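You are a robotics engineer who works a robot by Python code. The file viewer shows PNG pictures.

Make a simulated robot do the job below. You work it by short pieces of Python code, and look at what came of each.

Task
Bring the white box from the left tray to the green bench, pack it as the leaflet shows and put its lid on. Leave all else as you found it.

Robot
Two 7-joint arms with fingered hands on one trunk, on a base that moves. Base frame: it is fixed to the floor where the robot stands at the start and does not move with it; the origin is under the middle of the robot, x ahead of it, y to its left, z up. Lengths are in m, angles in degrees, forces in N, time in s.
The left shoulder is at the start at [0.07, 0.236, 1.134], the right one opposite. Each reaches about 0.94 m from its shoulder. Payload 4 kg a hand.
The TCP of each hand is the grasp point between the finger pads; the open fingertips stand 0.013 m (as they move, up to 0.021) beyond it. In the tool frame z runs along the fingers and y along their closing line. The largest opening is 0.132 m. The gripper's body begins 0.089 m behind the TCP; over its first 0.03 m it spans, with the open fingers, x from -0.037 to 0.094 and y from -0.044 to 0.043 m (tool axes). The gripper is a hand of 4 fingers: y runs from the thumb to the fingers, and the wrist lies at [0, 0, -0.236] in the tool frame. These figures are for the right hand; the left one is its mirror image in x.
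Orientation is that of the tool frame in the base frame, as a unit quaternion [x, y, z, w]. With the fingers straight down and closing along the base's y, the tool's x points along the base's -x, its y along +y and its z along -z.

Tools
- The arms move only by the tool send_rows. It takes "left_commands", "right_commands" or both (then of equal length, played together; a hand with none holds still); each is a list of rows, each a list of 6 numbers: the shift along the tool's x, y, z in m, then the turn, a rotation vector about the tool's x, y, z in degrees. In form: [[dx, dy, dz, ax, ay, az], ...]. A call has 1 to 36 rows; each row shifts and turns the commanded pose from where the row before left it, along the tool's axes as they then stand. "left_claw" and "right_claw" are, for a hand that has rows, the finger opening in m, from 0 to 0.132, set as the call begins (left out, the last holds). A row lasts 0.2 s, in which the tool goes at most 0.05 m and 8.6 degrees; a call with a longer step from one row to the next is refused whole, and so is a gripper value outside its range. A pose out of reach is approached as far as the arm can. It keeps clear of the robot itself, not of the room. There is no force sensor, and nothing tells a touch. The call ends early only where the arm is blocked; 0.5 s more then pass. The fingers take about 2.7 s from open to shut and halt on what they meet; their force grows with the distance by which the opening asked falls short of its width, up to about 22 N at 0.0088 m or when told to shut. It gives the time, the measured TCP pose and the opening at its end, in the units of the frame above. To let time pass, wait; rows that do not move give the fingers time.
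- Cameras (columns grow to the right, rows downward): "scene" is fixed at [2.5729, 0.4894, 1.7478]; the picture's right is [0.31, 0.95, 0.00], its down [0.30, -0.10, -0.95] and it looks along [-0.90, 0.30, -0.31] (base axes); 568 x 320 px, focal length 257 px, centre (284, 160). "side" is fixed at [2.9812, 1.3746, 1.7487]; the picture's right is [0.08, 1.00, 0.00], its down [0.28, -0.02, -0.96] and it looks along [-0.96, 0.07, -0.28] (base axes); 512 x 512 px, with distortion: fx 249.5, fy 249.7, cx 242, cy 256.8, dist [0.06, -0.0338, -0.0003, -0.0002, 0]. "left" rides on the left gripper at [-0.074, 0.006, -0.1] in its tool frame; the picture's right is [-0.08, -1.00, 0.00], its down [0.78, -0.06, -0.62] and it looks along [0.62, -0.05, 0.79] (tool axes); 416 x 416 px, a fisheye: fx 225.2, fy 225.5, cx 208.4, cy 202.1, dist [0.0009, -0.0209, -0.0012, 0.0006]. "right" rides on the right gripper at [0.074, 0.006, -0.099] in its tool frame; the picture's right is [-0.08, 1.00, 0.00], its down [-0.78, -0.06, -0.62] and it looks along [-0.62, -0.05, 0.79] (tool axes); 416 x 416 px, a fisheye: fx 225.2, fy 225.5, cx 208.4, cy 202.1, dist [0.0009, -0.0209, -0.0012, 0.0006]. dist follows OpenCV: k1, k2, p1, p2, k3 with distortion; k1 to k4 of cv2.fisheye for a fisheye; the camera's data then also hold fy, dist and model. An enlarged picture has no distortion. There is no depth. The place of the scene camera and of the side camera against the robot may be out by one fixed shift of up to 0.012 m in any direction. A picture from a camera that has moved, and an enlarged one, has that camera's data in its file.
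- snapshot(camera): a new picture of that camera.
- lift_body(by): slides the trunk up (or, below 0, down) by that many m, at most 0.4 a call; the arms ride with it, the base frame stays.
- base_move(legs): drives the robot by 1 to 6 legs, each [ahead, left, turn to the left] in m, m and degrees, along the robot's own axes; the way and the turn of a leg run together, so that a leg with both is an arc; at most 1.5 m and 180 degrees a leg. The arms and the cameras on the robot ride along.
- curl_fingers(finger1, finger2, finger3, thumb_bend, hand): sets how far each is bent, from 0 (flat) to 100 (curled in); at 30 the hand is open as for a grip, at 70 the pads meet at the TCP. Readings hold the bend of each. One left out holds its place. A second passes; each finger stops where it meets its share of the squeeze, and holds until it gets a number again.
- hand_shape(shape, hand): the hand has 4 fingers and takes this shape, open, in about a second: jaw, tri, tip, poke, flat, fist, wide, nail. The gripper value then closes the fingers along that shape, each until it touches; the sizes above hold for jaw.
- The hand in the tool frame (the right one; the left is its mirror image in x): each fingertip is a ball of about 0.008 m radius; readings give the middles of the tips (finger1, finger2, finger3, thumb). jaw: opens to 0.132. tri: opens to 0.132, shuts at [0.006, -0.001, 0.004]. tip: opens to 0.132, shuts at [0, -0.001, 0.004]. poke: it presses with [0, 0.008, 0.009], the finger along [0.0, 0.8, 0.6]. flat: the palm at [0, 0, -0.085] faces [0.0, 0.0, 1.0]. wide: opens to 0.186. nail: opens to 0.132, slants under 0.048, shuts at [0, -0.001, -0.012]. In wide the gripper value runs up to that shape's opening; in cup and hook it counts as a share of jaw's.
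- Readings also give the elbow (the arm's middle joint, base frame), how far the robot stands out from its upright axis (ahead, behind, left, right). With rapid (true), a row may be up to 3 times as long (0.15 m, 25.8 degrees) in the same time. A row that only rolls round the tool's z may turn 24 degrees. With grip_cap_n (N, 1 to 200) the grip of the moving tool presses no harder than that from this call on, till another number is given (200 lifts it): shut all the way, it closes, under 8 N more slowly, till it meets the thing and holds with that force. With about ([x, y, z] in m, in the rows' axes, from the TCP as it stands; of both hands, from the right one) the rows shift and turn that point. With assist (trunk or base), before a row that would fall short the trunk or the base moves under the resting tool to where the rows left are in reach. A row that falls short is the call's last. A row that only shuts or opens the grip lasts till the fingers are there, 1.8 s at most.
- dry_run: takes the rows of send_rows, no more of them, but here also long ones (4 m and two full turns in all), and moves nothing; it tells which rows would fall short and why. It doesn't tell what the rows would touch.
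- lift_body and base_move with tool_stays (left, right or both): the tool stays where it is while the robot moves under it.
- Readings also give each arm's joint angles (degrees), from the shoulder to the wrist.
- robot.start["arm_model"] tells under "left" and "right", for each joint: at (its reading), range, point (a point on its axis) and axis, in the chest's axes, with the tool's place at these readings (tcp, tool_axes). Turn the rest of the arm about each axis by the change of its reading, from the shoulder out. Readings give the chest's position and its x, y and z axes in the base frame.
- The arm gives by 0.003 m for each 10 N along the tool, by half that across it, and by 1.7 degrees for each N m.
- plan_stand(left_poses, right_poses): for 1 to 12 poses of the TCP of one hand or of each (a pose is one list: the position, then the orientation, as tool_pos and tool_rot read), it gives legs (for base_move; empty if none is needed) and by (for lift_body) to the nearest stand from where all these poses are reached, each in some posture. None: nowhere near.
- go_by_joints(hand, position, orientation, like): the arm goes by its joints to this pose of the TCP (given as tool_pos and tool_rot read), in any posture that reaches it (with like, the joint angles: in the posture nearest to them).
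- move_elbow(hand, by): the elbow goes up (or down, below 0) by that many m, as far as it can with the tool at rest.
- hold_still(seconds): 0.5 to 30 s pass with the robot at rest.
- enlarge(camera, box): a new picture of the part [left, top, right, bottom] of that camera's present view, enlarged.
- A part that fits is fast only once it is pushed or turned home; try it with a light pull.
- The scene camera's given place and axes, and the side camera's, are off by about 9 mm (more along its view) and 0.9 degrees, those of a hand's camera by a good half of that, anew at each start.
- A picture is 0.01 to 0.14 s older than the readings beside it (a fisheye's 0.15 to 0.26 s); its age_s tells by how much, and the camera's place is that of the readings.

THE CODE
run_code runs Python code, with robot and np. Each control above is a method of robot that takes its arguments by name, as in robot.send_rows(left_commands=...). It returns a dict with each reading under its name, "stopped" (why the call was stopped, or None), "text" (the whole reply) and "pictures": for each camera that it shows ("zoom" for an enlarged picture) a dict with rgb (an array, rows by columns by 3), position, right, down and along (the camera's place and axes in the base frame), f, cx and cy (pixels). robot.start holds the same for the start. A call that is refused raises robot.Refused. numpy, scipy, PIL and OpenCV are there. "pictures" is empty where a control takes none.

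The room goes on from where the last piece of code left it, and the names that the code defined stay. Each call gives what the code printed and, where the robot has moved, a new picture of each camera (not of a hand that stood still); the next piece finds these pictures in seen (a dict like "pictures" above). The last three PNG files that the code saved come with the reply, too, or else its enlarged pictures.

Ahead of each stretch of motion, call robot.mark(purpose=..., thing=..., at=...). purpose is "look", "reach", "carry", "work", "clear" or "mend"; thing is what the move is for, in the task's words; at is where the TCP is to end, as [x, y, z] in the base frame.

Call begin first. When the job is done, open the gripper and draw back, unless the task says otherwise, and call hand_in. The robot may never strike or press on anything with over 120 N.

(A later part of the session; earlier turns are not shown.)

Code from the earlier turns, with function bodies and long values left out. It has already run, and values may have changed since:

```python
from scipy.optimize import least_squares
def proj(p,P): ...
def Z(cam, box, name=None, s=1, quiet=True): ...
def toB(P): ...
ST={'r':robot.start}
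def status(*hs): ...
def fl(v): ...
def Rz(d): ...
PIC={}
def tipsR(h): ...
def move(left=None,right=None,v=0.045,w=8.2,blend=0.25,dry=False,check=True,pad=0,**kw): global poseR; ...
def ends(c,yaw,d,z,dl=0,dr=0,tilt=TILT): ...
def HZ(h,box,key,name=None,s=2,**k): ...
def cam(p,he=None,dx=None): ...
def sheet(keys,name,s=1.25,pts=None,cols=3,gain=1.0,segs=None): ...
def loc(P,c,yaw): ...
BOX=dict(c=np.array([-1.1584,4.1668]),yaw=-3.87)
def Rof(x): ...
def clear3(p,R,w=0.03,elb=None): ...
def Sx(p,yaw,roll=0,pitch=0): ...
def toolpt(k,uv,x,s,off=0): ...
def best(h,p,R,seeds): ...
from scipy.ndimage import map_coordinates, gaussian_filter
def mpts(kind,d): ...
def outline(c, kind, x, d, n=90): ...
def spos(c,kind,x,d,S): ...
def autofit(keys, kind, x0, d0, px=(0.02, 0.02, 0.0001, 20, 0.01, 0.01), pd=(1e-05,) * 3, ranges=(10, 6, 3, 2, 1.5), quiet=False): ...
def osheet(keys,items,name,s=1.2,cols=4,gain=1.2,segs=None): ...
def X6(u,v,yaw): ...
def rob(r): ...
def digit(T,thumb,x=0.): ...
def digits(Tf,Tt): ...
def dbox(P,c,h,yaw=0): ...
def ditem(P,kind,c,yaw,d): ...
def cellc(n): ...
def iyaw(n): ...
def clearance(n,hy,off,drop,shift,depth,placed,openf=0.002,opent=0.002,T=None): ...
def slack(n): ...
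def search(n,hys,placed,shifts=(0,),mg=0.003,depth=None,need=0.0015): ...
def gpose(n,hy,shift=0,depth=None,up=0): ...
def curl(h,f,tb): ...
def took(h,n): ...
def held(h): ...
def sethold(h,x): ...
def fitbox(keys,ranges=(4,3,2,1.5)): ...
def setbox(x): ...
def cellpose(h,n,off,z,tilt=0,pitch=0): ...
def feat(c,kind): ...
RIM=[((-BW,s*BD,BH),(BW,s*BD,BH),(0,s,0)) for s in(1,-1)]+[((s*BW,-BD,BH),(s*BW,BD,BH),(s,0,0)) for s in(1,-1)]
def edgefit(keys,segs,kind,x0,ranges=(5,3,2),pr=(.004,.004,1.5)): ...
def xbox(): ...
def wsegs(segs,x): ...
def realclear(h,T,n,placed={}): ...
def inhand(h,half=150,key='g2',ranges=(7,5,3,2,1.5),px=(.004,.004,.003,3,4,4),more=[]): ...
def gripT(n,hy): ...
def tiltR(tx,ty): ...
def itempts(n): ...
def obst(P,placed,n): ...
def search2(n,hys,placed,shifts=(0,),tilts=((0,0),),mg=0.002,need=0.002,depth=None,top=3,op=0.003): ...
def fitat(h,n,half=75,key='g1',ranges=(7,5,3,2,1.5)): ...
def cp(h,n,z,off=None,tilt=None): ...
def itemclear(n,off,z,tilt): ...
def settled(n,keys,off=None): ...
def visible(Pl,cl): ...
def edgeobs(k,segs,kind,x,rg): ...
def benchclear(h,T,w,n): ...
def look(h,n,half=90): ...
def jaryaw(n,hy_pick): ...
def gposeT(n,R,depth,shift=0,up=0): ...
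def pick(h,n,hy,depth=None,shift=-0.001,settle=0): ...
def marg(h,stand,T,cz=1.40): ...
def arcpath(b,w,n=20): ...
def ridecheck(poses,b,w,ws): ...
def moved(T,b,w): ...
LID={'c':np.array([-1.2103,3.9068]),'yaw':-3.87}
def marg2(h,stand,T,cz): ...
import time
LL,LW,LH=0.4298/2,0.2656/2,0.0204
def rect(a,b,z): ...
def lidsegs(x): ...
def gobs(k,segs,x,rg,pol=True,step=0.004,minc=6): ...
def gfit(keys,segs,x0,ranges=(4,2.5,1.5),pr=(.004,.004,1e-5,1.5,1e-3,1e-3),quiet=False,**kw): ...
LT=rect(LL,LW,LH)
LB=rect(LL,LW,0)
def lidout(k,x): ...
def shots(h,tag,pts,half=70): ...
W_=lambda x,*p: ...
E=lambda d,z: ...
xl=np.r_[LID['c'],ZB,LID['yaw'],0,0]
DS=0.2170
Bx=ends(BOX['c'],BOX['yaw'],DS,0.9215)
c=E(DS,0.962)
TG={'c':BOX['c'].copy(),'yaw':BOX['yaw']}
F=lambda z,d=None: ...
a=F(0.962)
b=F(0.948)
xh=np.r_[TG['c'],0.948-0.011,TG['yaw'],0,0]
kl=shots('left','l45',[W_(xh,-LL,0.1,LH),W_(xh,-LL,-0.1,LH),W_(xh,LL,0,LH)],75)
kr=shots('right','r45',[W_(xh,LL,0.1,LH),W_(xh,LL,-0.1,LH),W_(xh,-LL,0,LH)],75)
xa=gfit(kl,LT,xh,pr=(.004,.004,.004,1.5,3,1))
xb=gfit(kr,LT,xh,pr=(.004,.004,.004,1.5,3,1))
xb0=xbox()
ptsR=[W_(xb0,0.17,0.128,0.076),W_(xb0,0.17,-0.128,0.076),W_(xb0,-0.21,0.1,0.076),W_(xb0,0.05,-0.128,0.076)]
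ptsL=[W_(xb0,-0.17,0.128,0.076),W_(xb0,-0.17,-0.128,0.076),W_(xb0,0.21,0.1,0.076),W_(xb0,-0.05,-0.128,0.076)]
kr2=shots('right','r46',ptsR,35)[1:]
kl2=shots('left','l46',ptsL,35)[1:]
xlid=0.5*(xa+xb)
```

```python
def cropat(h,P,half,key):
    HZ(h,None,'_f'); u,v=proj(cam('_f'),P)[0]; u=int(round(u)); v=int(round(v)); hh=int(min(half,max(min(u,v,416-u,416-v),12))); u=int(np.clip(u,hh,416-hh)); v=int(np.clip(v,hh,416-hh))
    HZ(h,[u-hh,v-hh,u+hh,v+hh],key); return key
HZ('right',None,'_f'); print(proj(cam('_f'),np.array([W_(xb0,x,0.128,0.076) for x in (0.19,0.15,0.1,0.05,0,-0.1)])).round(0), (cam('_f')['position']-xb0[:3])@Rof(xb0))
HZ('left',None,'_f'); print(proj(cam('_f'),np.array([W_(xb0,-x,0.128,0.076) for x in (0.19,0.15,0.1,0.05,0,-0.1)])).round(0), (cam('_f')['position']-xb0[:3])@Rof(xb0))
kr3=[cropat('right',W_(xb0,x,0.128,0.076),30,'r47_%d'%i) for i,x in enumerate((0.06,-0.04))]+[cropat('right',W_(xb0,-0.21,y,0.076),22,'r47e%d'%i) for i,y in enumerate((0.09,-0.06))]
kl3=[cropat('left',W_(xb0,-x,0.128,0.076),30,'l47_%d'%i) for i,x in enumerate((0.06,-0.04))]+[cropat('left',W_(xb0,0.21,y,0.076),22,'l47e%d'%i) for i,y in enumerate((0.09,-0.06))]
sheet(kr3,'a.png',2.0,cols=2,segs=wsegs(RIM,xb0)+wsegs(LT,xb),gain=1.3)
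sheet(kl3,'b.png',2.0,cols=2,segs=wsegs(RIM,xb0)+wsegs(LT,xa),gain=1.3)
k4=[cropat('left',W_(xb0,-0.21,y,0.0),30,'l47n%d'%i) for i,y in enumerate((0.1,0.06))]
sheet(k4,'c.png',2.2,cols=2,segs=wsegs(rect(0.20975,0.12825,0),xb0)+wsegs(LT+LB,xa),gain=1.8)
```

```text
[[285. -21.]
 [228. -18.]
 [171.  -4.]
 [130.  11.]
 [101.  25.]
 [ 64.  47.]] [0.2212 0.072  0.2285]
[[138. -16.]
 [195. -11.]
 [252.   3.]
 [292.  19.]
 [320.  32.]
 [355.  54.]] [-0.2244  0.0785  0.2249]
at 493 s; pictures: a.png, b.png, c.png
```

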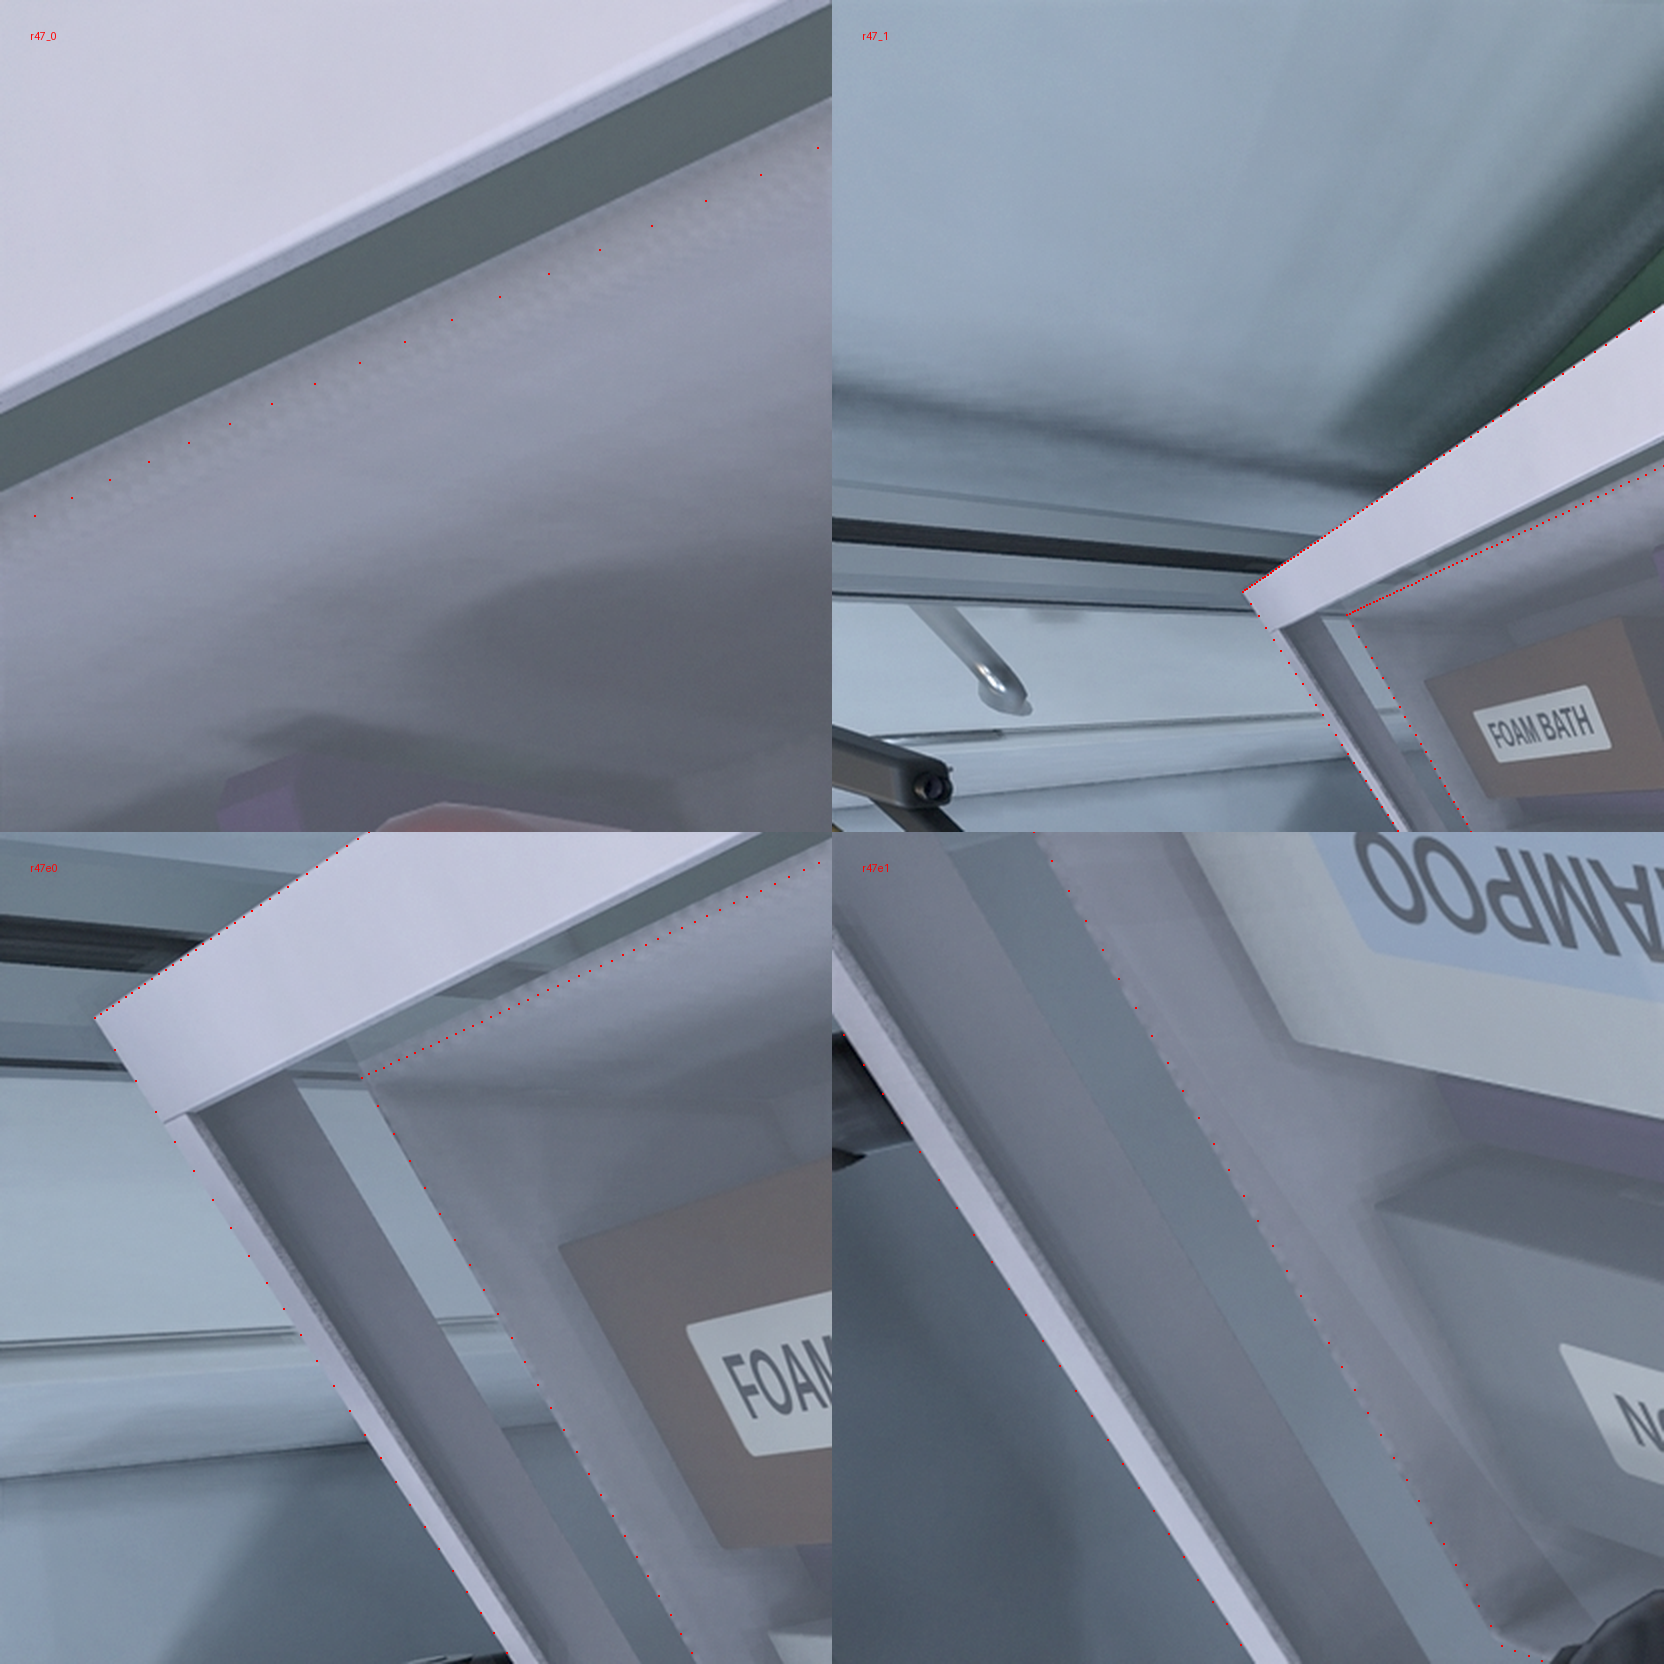

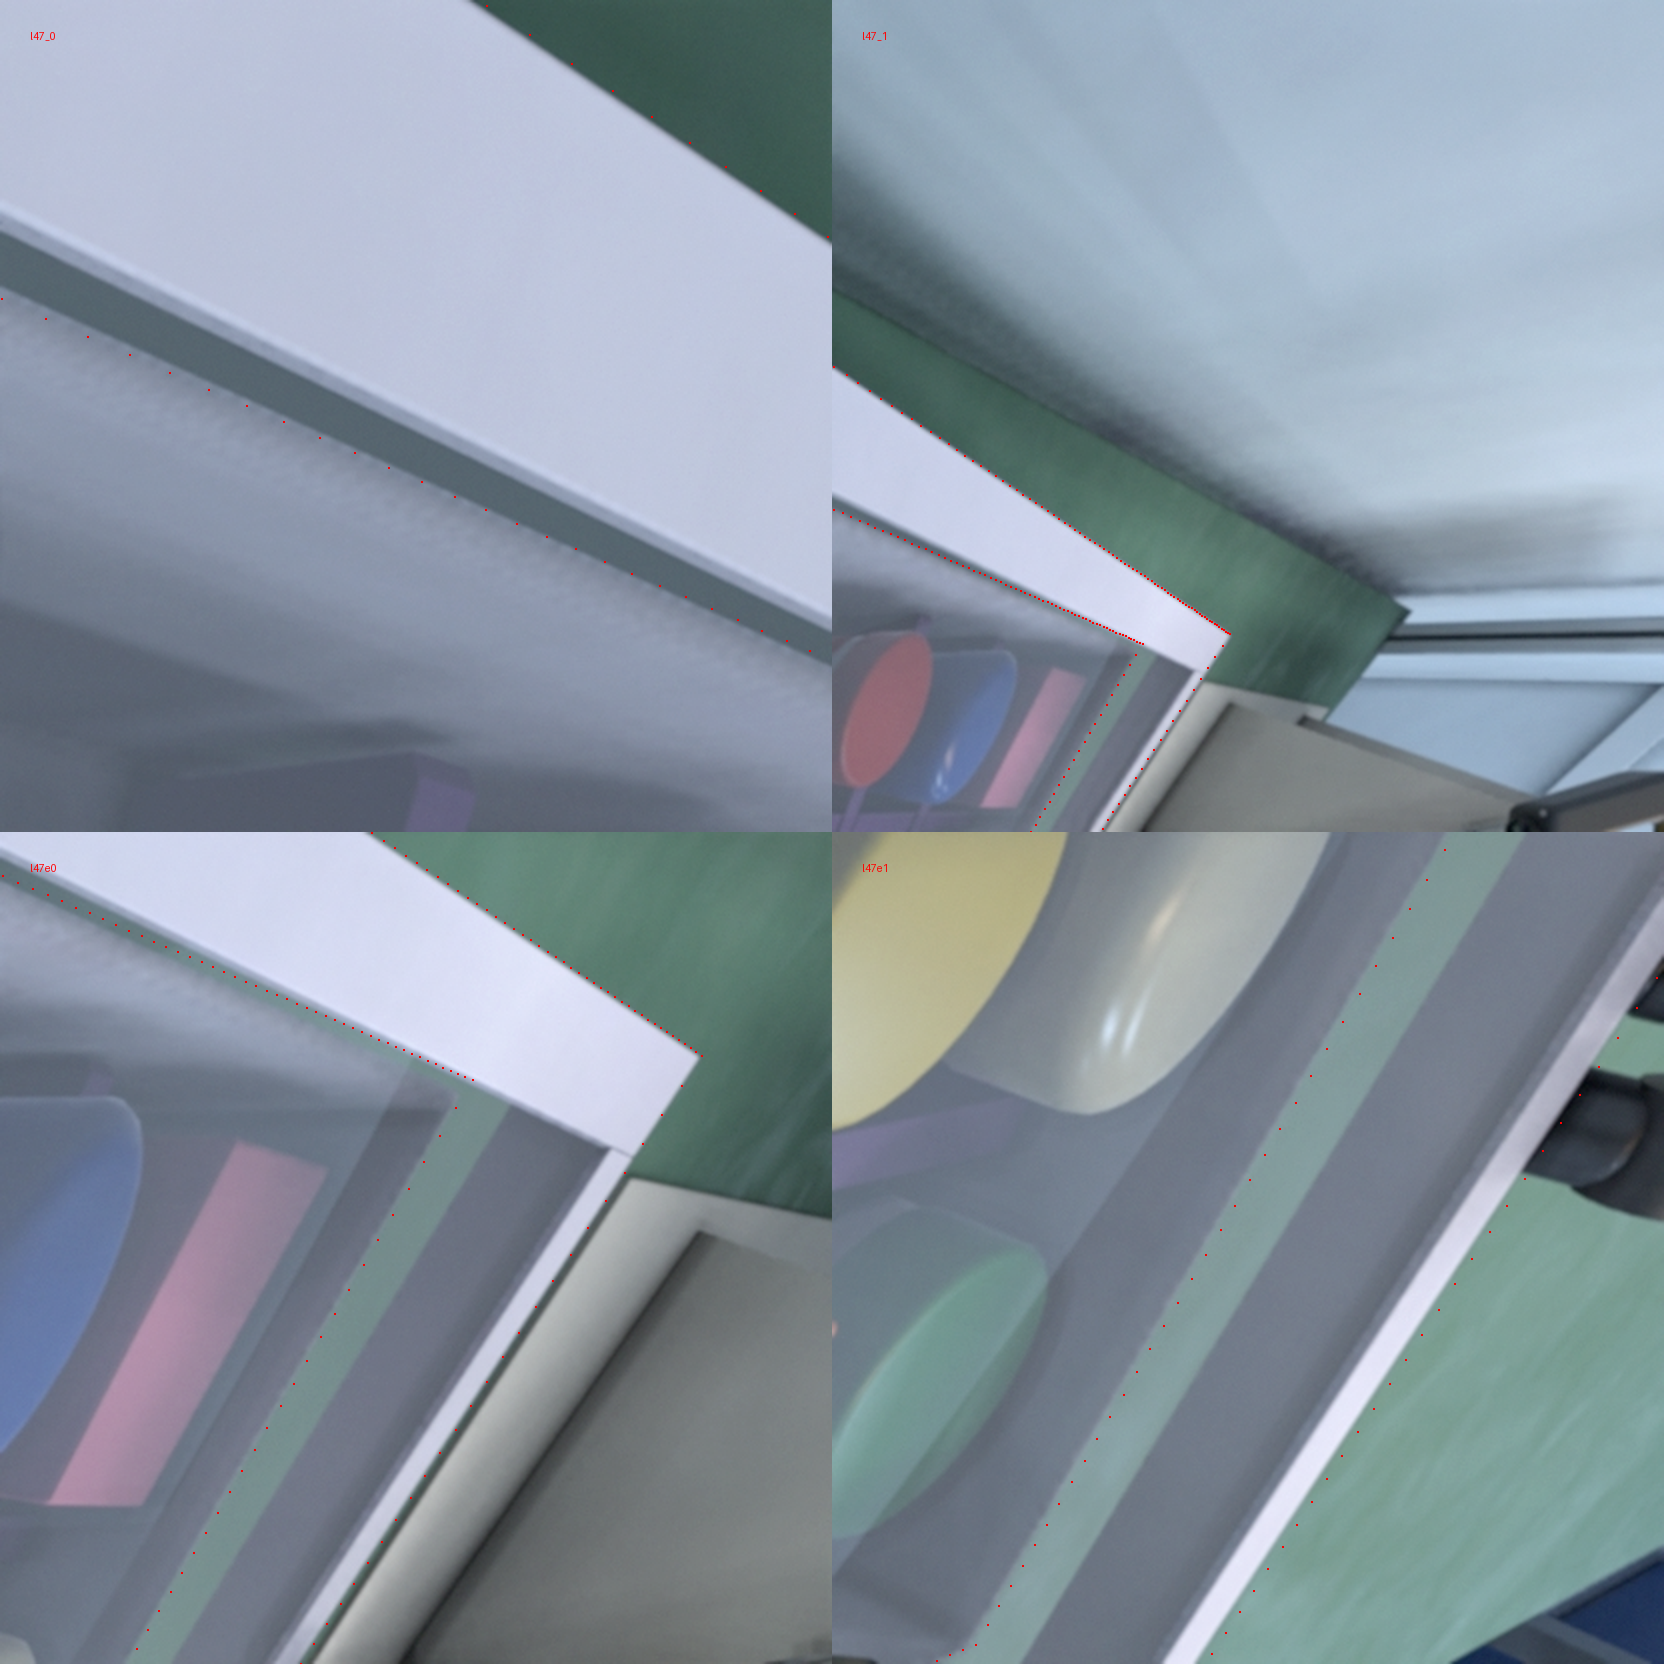

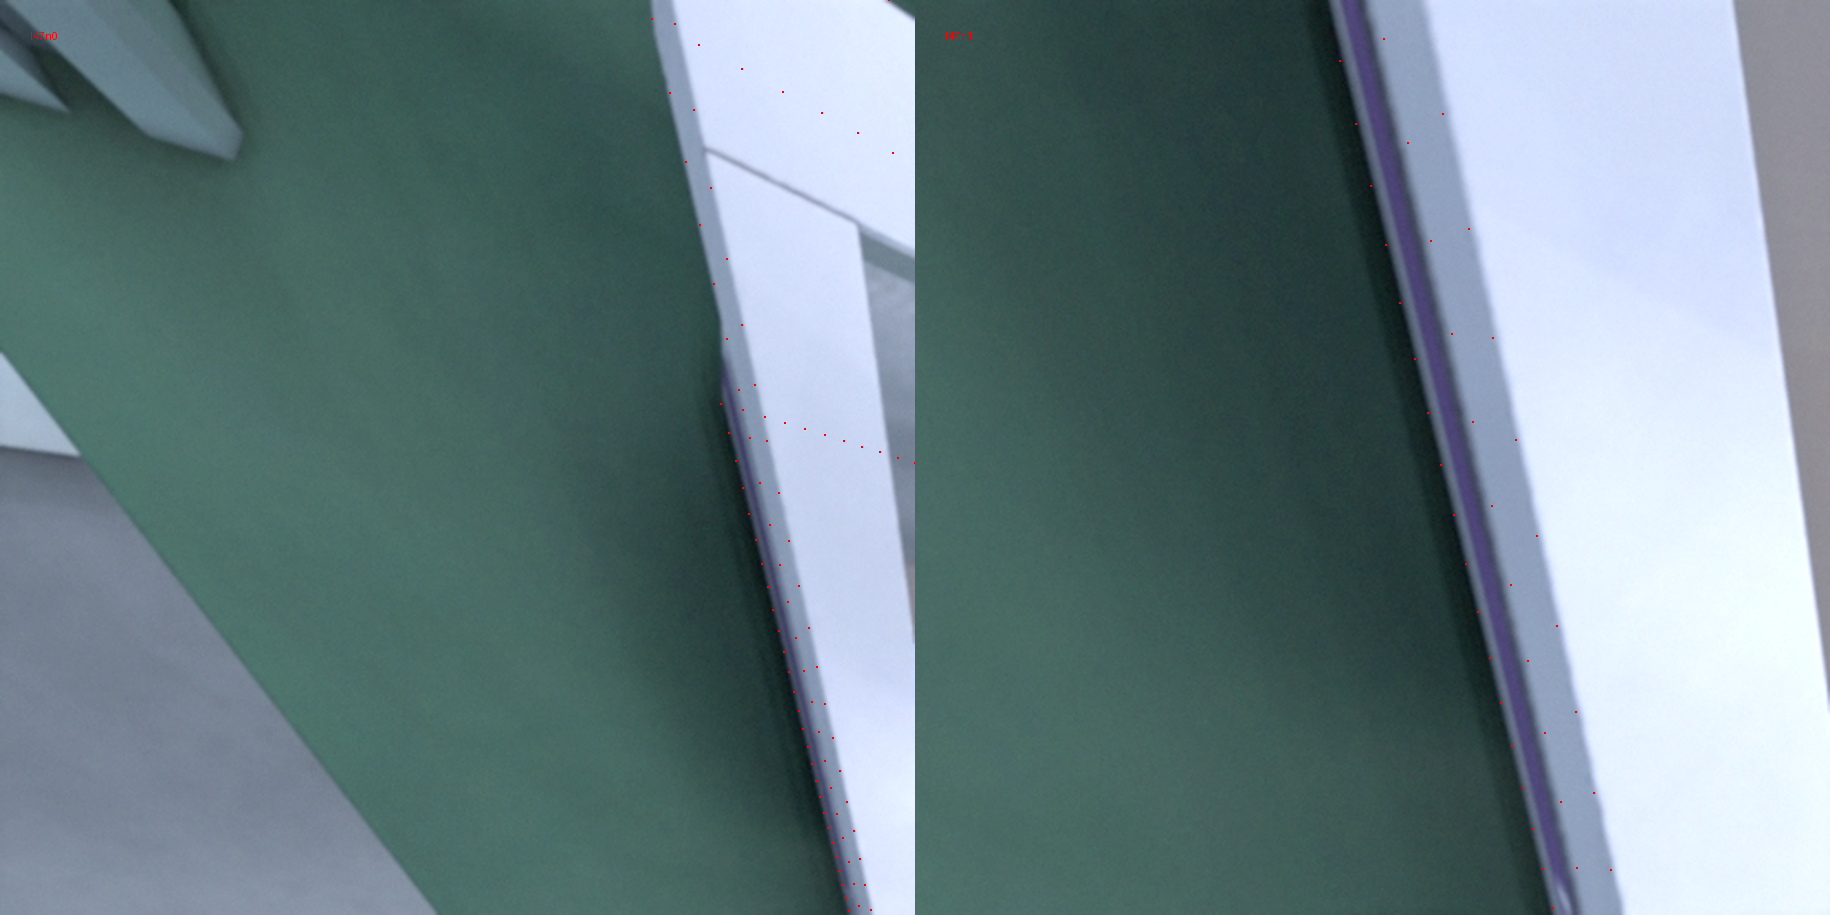

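```python
def eobs(k,segs,x,rg,mode,step=0.004):
    # mode: 'lum' bright inside, 'ilum' bright outside, 'grn' green outside, 'any'
    c=cam(k); sg=1.2 if c['f']>600 else 0.8; L=gaussian_filter(255*(c['rgb'].astype(float)/255)**0.75,(sg,sg,0)); R=Rof(x); O_=[]
    for si,(A,B,N) in enumerate(segs):
        A,B,N=map(np.array,(A,B,N)); P=np.linspace(A,B,max(int(np.linalg.norm(B-A)/step),2))[2:-2]; W=P@R.T+x[:3]; dv=W-c['position']; m=dv@c['along']>0.42*np.linalg.norm(dv,axis=1)
        if not m.any(): continue
        P,W=P[m],W[m]; uv=proj(c,W); t_=proj(c,W+R@(B-A)/np.linalg.norm(B-A)*0.001)-uv; t_/=np.linalg.norm(t_,axis=1)[:,None]; nr=np.c_[t_[:,1],-t_[:,0]]; kk=((proj(c,W+R@N*0.001)-uv)*nr).sum(1); nr*=np.sign(kk)[:,None]; kk=np.abs(kk)
        for p_,u_,n_,k_,tt in zip(P,uv,nr,kk,t_):
            if k_<0.3: continue
            R_=max(rg*k_,2.5)+3; o=np.arange(-R_,R_+.01,0.25); G=u_+o[:,None]*n_
            if G.min()<4 or G.max()>L.shape[0]-5: continue
            V=np.mean([np.stack([map_coordinates(L[...,i],[G[:,1]+s*tt[1]-.5,G[:,0]+s*tt[0]-.5],order=1) for i in range(3)],-1) for s in(-3,-1.5,0,1.5,3)],0)
            lum=V@[0.45,0.1,0.45]; gr=V[:,1]-0.5*(V[:,0]+V[:,2]); f={'lum':lum,'ilum':-lum,'grn':-gr*5}[mode]
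            g=f[:-12]-f[12:]; b=g.argmax()
            if b<3 or b>len(g)-4 or g[b]<12 or (mode=='lum' and lum[max(b-2,0)]<120) or (mode=='ilum' and lum[min(b+14,len(lum)-1)]<120): continue
            O_.append((si,np.sign(p_[0]) if si>1 else p_[0],p_[0],p_[1],u_[0]+o[b+6]*n_[0],u_[1]+o[b+6]*n_[1],n_[0],n_[1],k_))
    return np.array(O_).reshape(-1,9)
def rp(O_,a,b,z):
    s=O_[:,0]; return np.c_[np.where(s==2,a,np.where(s==3,-a,O_[:,2])),np.where(s==0,b,np.where(s==1,-b,O_[:,3])),np.full(len(s),z)]
DIM={'LL':LL,'LW':LW,'fw':0.0145,'BL':0.20975,'BW':0.12825}
def joint(keys,xl0,xb_,zs=0.0015,free=True,show=True):
    hs=sorted({PIC[k]['hand'] for k in keys}); n=9+5+6*len(hs); names=['LL','LW','fw','BL','BW']; d0=np.array([DIM[a] for a in names])
    pr=np.r_[.004,.004,zs,1,1,.4,.003,.003,.5,np.array([.0007,.0007,.002,.0006,.0006])*(1 if free else 0.01),np.tile([.001,.001,.0008,.25,.25,.25],len(hs))]
    def un(z):
        v=z*pr; y=xl0+v[:6]; b=xb_.copy(); b[[0,1,3]]+=v[6:9]; return y,b,d0+v[9:14],{h:v[14+6*i:20+6*i] for i,h in enumerate(hs)}
    z=np.zeros(n); global cam; cam0=cam
    for rg in (3,2,1.3):
        y,b,d,dx=un(z); cam=lambda k,he=None,dx_=None:cam0(k,None,dx[PIC[k]['hand']])
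        try: M=[(k,w,O_) for k in keys for w,O_ in (('top',eobs(k,rect(d[0],d[1],LH),y,rg,'lum')),('win',eobs(k,rect(d[0]-d[2],d[1]-d[2],LH),y,rg,'ilum')),('rim',eobs(k,rect(d[3],d[4],0.076),b,rg,'grn'))) if len(O_)]
        finally: cam=cam0
        M=[(k,w,O_) for k,w,O_ in M if len(O_)>2]
        def raw(z):
            y,b,d,dx=un(z); cs={k:cam(k,None,dx[PIC[k]['hand']]) for k in keys}; out=[]
            for k,w,O_ in M:
                P,x={'top':lambda:(rp(O_,d[0],d[1],LH),y),'win':lambda:(rp(O_,d[0]-d[2],d[1]-d[2],LH),y),'rim':lambda:(rp(O_,d[3],d[4],0.076),b)}[w]()
                out.append(((proj(cs[k],P@Rof(x).T+x[:3])-O_[:,4:6])*O_[:,6:8]).sum(1)/O_[:,8])
            return out
        res=lambda z:np.concatenate([0.4*rob(r_/np.hypot(0.2*rg,0.7/m[2][:,8])) for r_,m in zip(raw(z),M)]+[z])
        s=least_squares(res,z,max_nfev=15); z=s.x
    y,b,d,dx=un(z); rr=raw(z); C=np.linalg.inv(s.jac.T@s.jac)
    def relv(z):
        y,b,d,_=un(z); return np.r_[((y[:3]-b[:3])@Rof(b))*1000-[0,0,76],y[3]-b[3],y[4:6]]
    J=np.array([(relv(z+e*1e-3)-relv(z))/1e-3 for e in np.eye(n)]).T
    print('lid rel. box x,y,skirt over rim (mm), yaw, roll, pitch',relv(z).round(2),'sd',np.sqrt(np.diag(J@C@J.T)).round(2)); print(' dims',dict(zip(names,d.round(4))),'lid',y.round(4),'box',b.round(4)); print(' cams',{h:(v*[1e3,1e3,1e3,1,1,1]).round(2).tolist() for h,v in dx.items()})
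    if show:
        for h in hs:
            for w in('top','win','rim'):
                r_=[(a,m[2]) for a,m in zip(rr,M) if m[1]==w and PIC[m[0]]['hand']==h]
                if r_: a=np.concatenate([q[0] for q in r_]); si=np.concatenate([q[1][:,0] for q in r_]); print('  ',h,w,{int(i):(int((si==i).sum()),round(float(np.median(a[si==i])),2),round(float(np.median(np.abs(a[si==i]))),2)) for i in np.unique(si)})
    ST['jt']=(y,b,d,dx,M); return y,b,d,dx
KS=kl[1:]+kr[1:]+kr2+kl2+kr3+kl3+k4
t0=time.time(); y,b,d,dx=joint(KS,xlid,xb0); print(time.time()-t0)
```

```text
lid rel. box x,y,skirt over rim (mm), yaw, roll, pitch [ 0.31  0.51 10.53 -0.01  0.3   0.01] sd [1.19 0.28 0.41 0.03 0.04 0.08]
 dims {'LL': np.float64(0.2147), 'LW': np.float64(0.1332), 'fw': np.float64(0.0142), 'BL': np.float64(0.21), 'BW': np.float64(0.1283)} lid [-0.9661  4.1735  0.938  -3.9684  0.3008  0.0094] box [-0.9664  4.173   0.8515 -3.962   0.      0.    ]
 cams {'left': [-0.06, 0.42, -0.25, 0.0, -0.2, 0.22], 'right': [-0.02, -0.48, -0.61, 0.03, 0.02, -0.03]}
   left top {0: (291, -0.07, 0.07), 1: (57, 0.07, 0.13), 2: (51, -0.08, 0.09), 3: (87, 0.17, 0.17)}
   left win {0: (305, 0.04, 0.07), 1: (36, -0.01, 0.02), 2: (51, 0.34, 0.34), 3: (76, -0.18, 0.18)}
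   left rim {0: (283, 0.22, 0.23), 1: (77, -0.03, 0.05), 2: (84, -0.03, 0.24), 3: (2, -1.07, 1.07)}
   right top {0: (266, -0.0, 0.04), 1: (60, 0.17, 0.17), 2: (50, -0.13, 0.23), 3: (40, -0.22, 0.24)}
   right win {0: (285, 0.01, 0.04), 1: (54, -0.2, 0.2), 2: (73, 0.02, 0.03), 3: (68, 0.09, 0.12)}
   right rim {0: (224, 0.01, 0.14), 1: (73, 0.01, 0.04), 3: (1, -0.46, 0.46)}
24.55194067955017
at 493 s; pictures: none, as the robot has not moved
```

```python
TG['c']=TG['c']+(Rz(TG['yaw'])@np.array([-0.0005,-0.0005,0]))[:2]
a=F(0.940); c_=F(0.9305)
move(left=[a[0],c_[0]],right=[a[1],c_[1]],v=[0.005,0.003])
for h in ('left','right'): print(h,loc(tipsR(h),TG['c'],TG['yaw']).round(4).tolist(),ST['r'][h+'_bend'])
xh=y+[-0.0005,-0.0005,-0.0175,0,0,0]
kl=shots('left','l48',[W_(xh,-LL,0.1,LH),W_(xh,-LL,-0.1,LH),W_(xh,LL,0,LH)],75)
kr=shots('right','r48',[W_(xh,LL,0.1,LH),W_(xh,LL,-0.1,LH),W_(xh,-LL,0,LH)],75)
xa=gfit(kl,LT,xh,pr=(.004,.004,.004,1.5,3,1)); xb=gfit(kr,LT,xh,pr=(.004,.004,.004,1.5,3,1))
sheet(kl+kr,'a.png',1.15,cols=4,segs=wsegs(LT,xh)+wsegs(RIM,b))
```

```text
left 6 rows, off [-2.1  2.1  0.8] mm 0.8 deg w 0.1314
right 6 rows, off [ 4.9  0.2 -2.3] mm 0.56 deg w 0.1318
left [[-0.2189, 0.0253, 0.0817], [-0.2192, 0.0024, 0.0802], [-0.2191, -0.0213, 0.0797], [-0.0916, 0.0022, 0.1592]] [30.0, 30.0, 30.0, 28.0]
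right [[0.222, 0.0237, 0.0777], [0.2226, 0.0006, 0.0767], [0.2216, -0.0226, 0.0764], [0.0944, 0.0, 0.1567]] [30.0, 30.0, 29.0, 28.0]
fit [-0.966   4.1731  0.9208 -4.133   0.3729  1.1498] n [200, 15, 47, 118] med 0.21 by edge [{0: -0.4, 1: -0.0, 3: -0.2}, {0: 0.1, 3: 0.2}, {1: -0.0, 3: 0.1}, {0: 0.1, 1: -1.3, 2: 0.2}]
fit [-0.9666  4.1742  0.9204 -3.8636  0.3623  1.0997] n [198, 22, 45, 116] med 0.23 by edge [{0: 0.4, 1: -0.1, 2: 0.1}, {2: -0.2}, {1: 0.2, 2: -0.1}, {0: -0.1, 1: -0.1, 3: -0.0}]
at 495 s; pictures: scene, right, left, side, a.png
```

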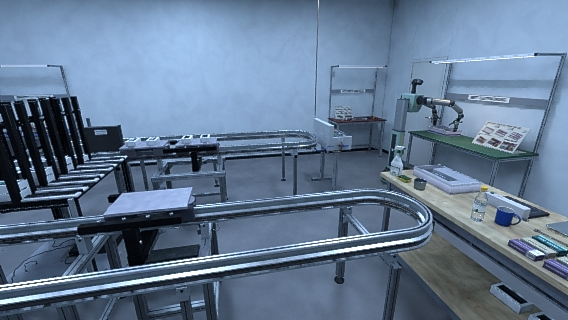

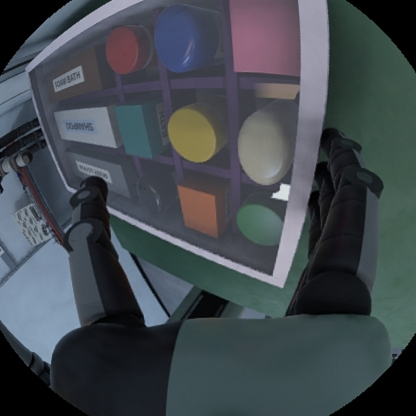

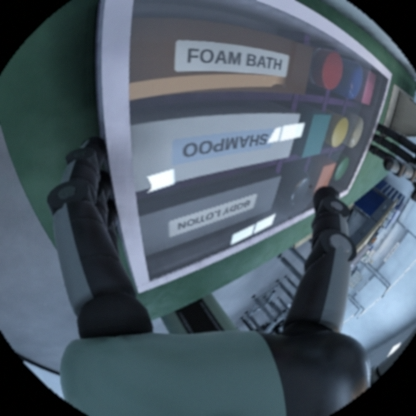

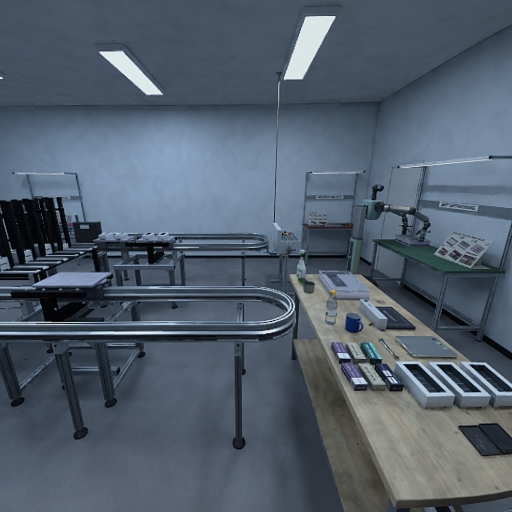

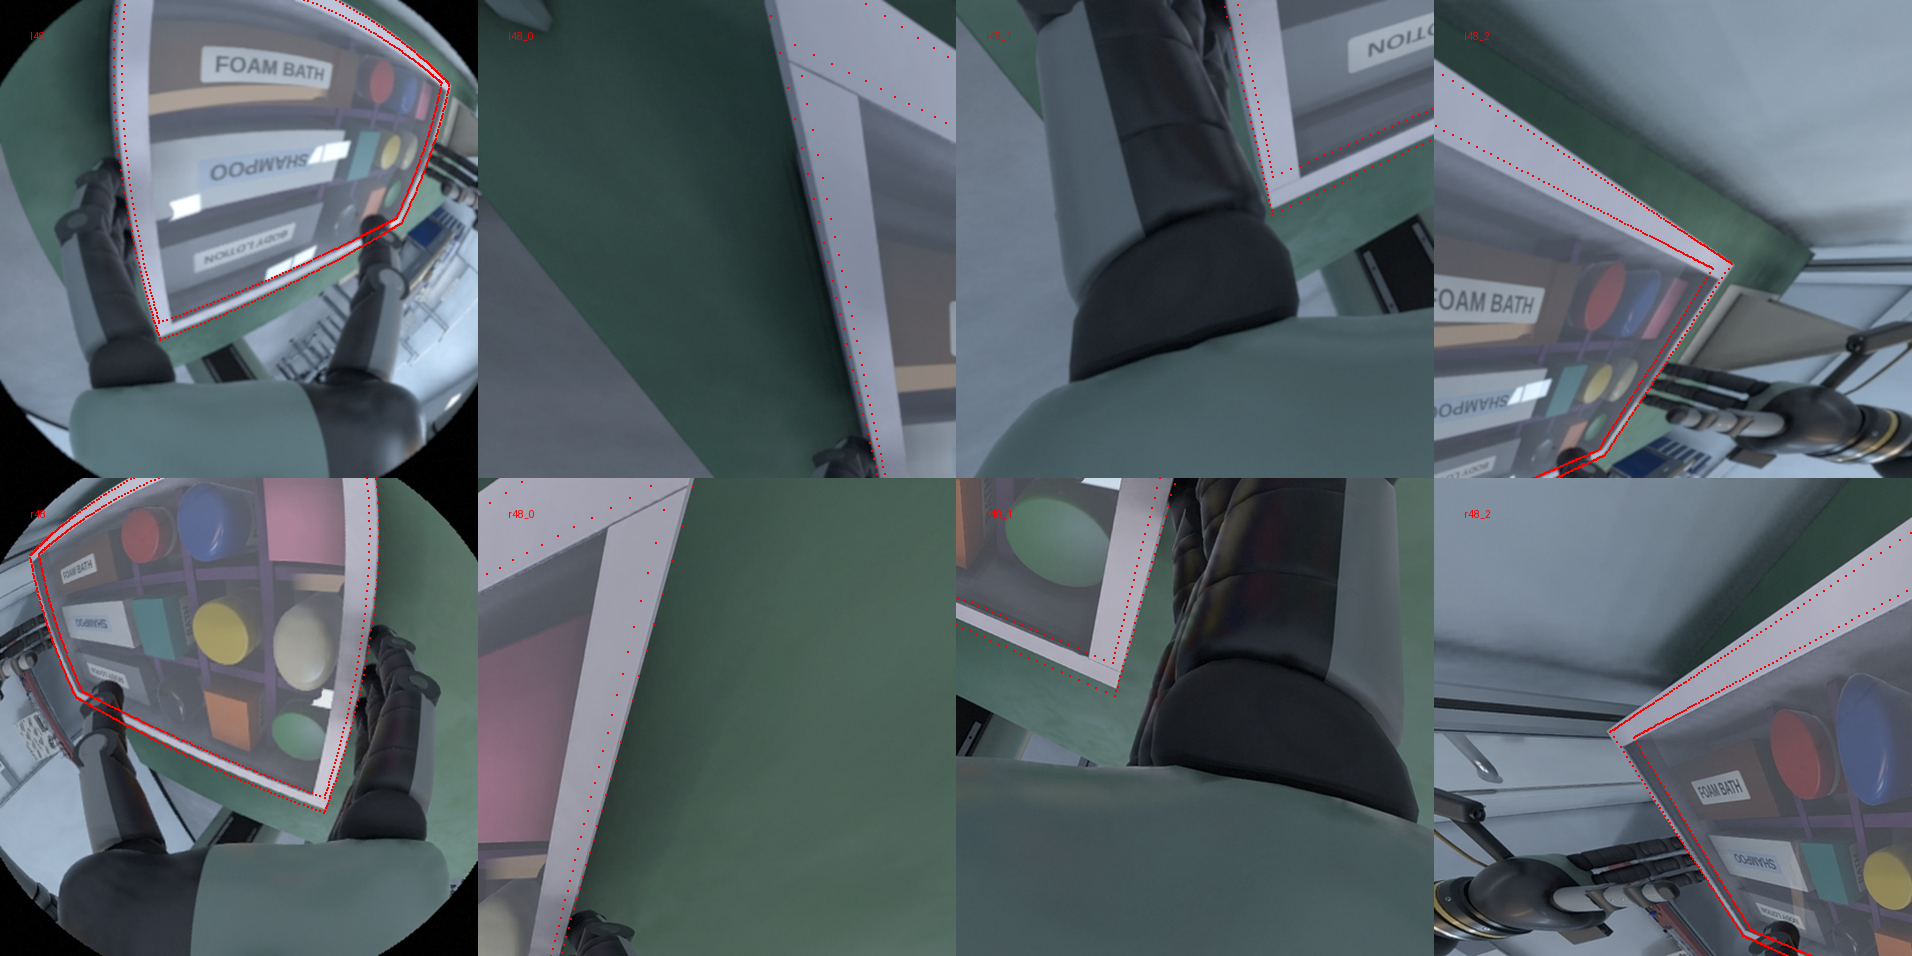

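```python
xm=0.5*(xa+xb)
for p in [(-LL,LW),(LL,LW),(-LL,-LW),(LL,-LW)]: print(p,(W_(xm,p[0],p[1],0)[2]-0.9275).round(4))
PIC['s1']=Z('side',[396,228,436,254]); PIC['s2']=Z('scene',[420,118,470,146])
print(proj(cam('s1'),W_(b,0.21,0,0.076)),proj(cam('s2'),W_(b,0.21,0,0.076)))
sheet(['s1','s2'],'a.png',1.75,cols=2,gain=1.3)
k5=[cropat('right',W_(b,-0.21,y_,0.076),22,'r49e%d'%i) for i,y_ in enumerate((0.09,-0.06))]+[cropat('left',W_(b,0.21,y_,0.076),22,'l49e%d'%i) for i,y_ in enumerate((0.09,-0.06))]
sheet(k5,'b.png',2.0,cols=2,segs=wsegs(RIM,b)+wsegs(LT,xm),gain=1.3)
```

```text
(-0.2149, 0.1328) -0.0029
(0.2149, 0.1328) -0.0057
(-0.2149, -0.1328) -0.0081
(0.2149, -0.1328) -0.0109
[[312.3091 263.6696]] [[385.7971 153.4242]]
at 495 s; pictures: a.png, b.png
```

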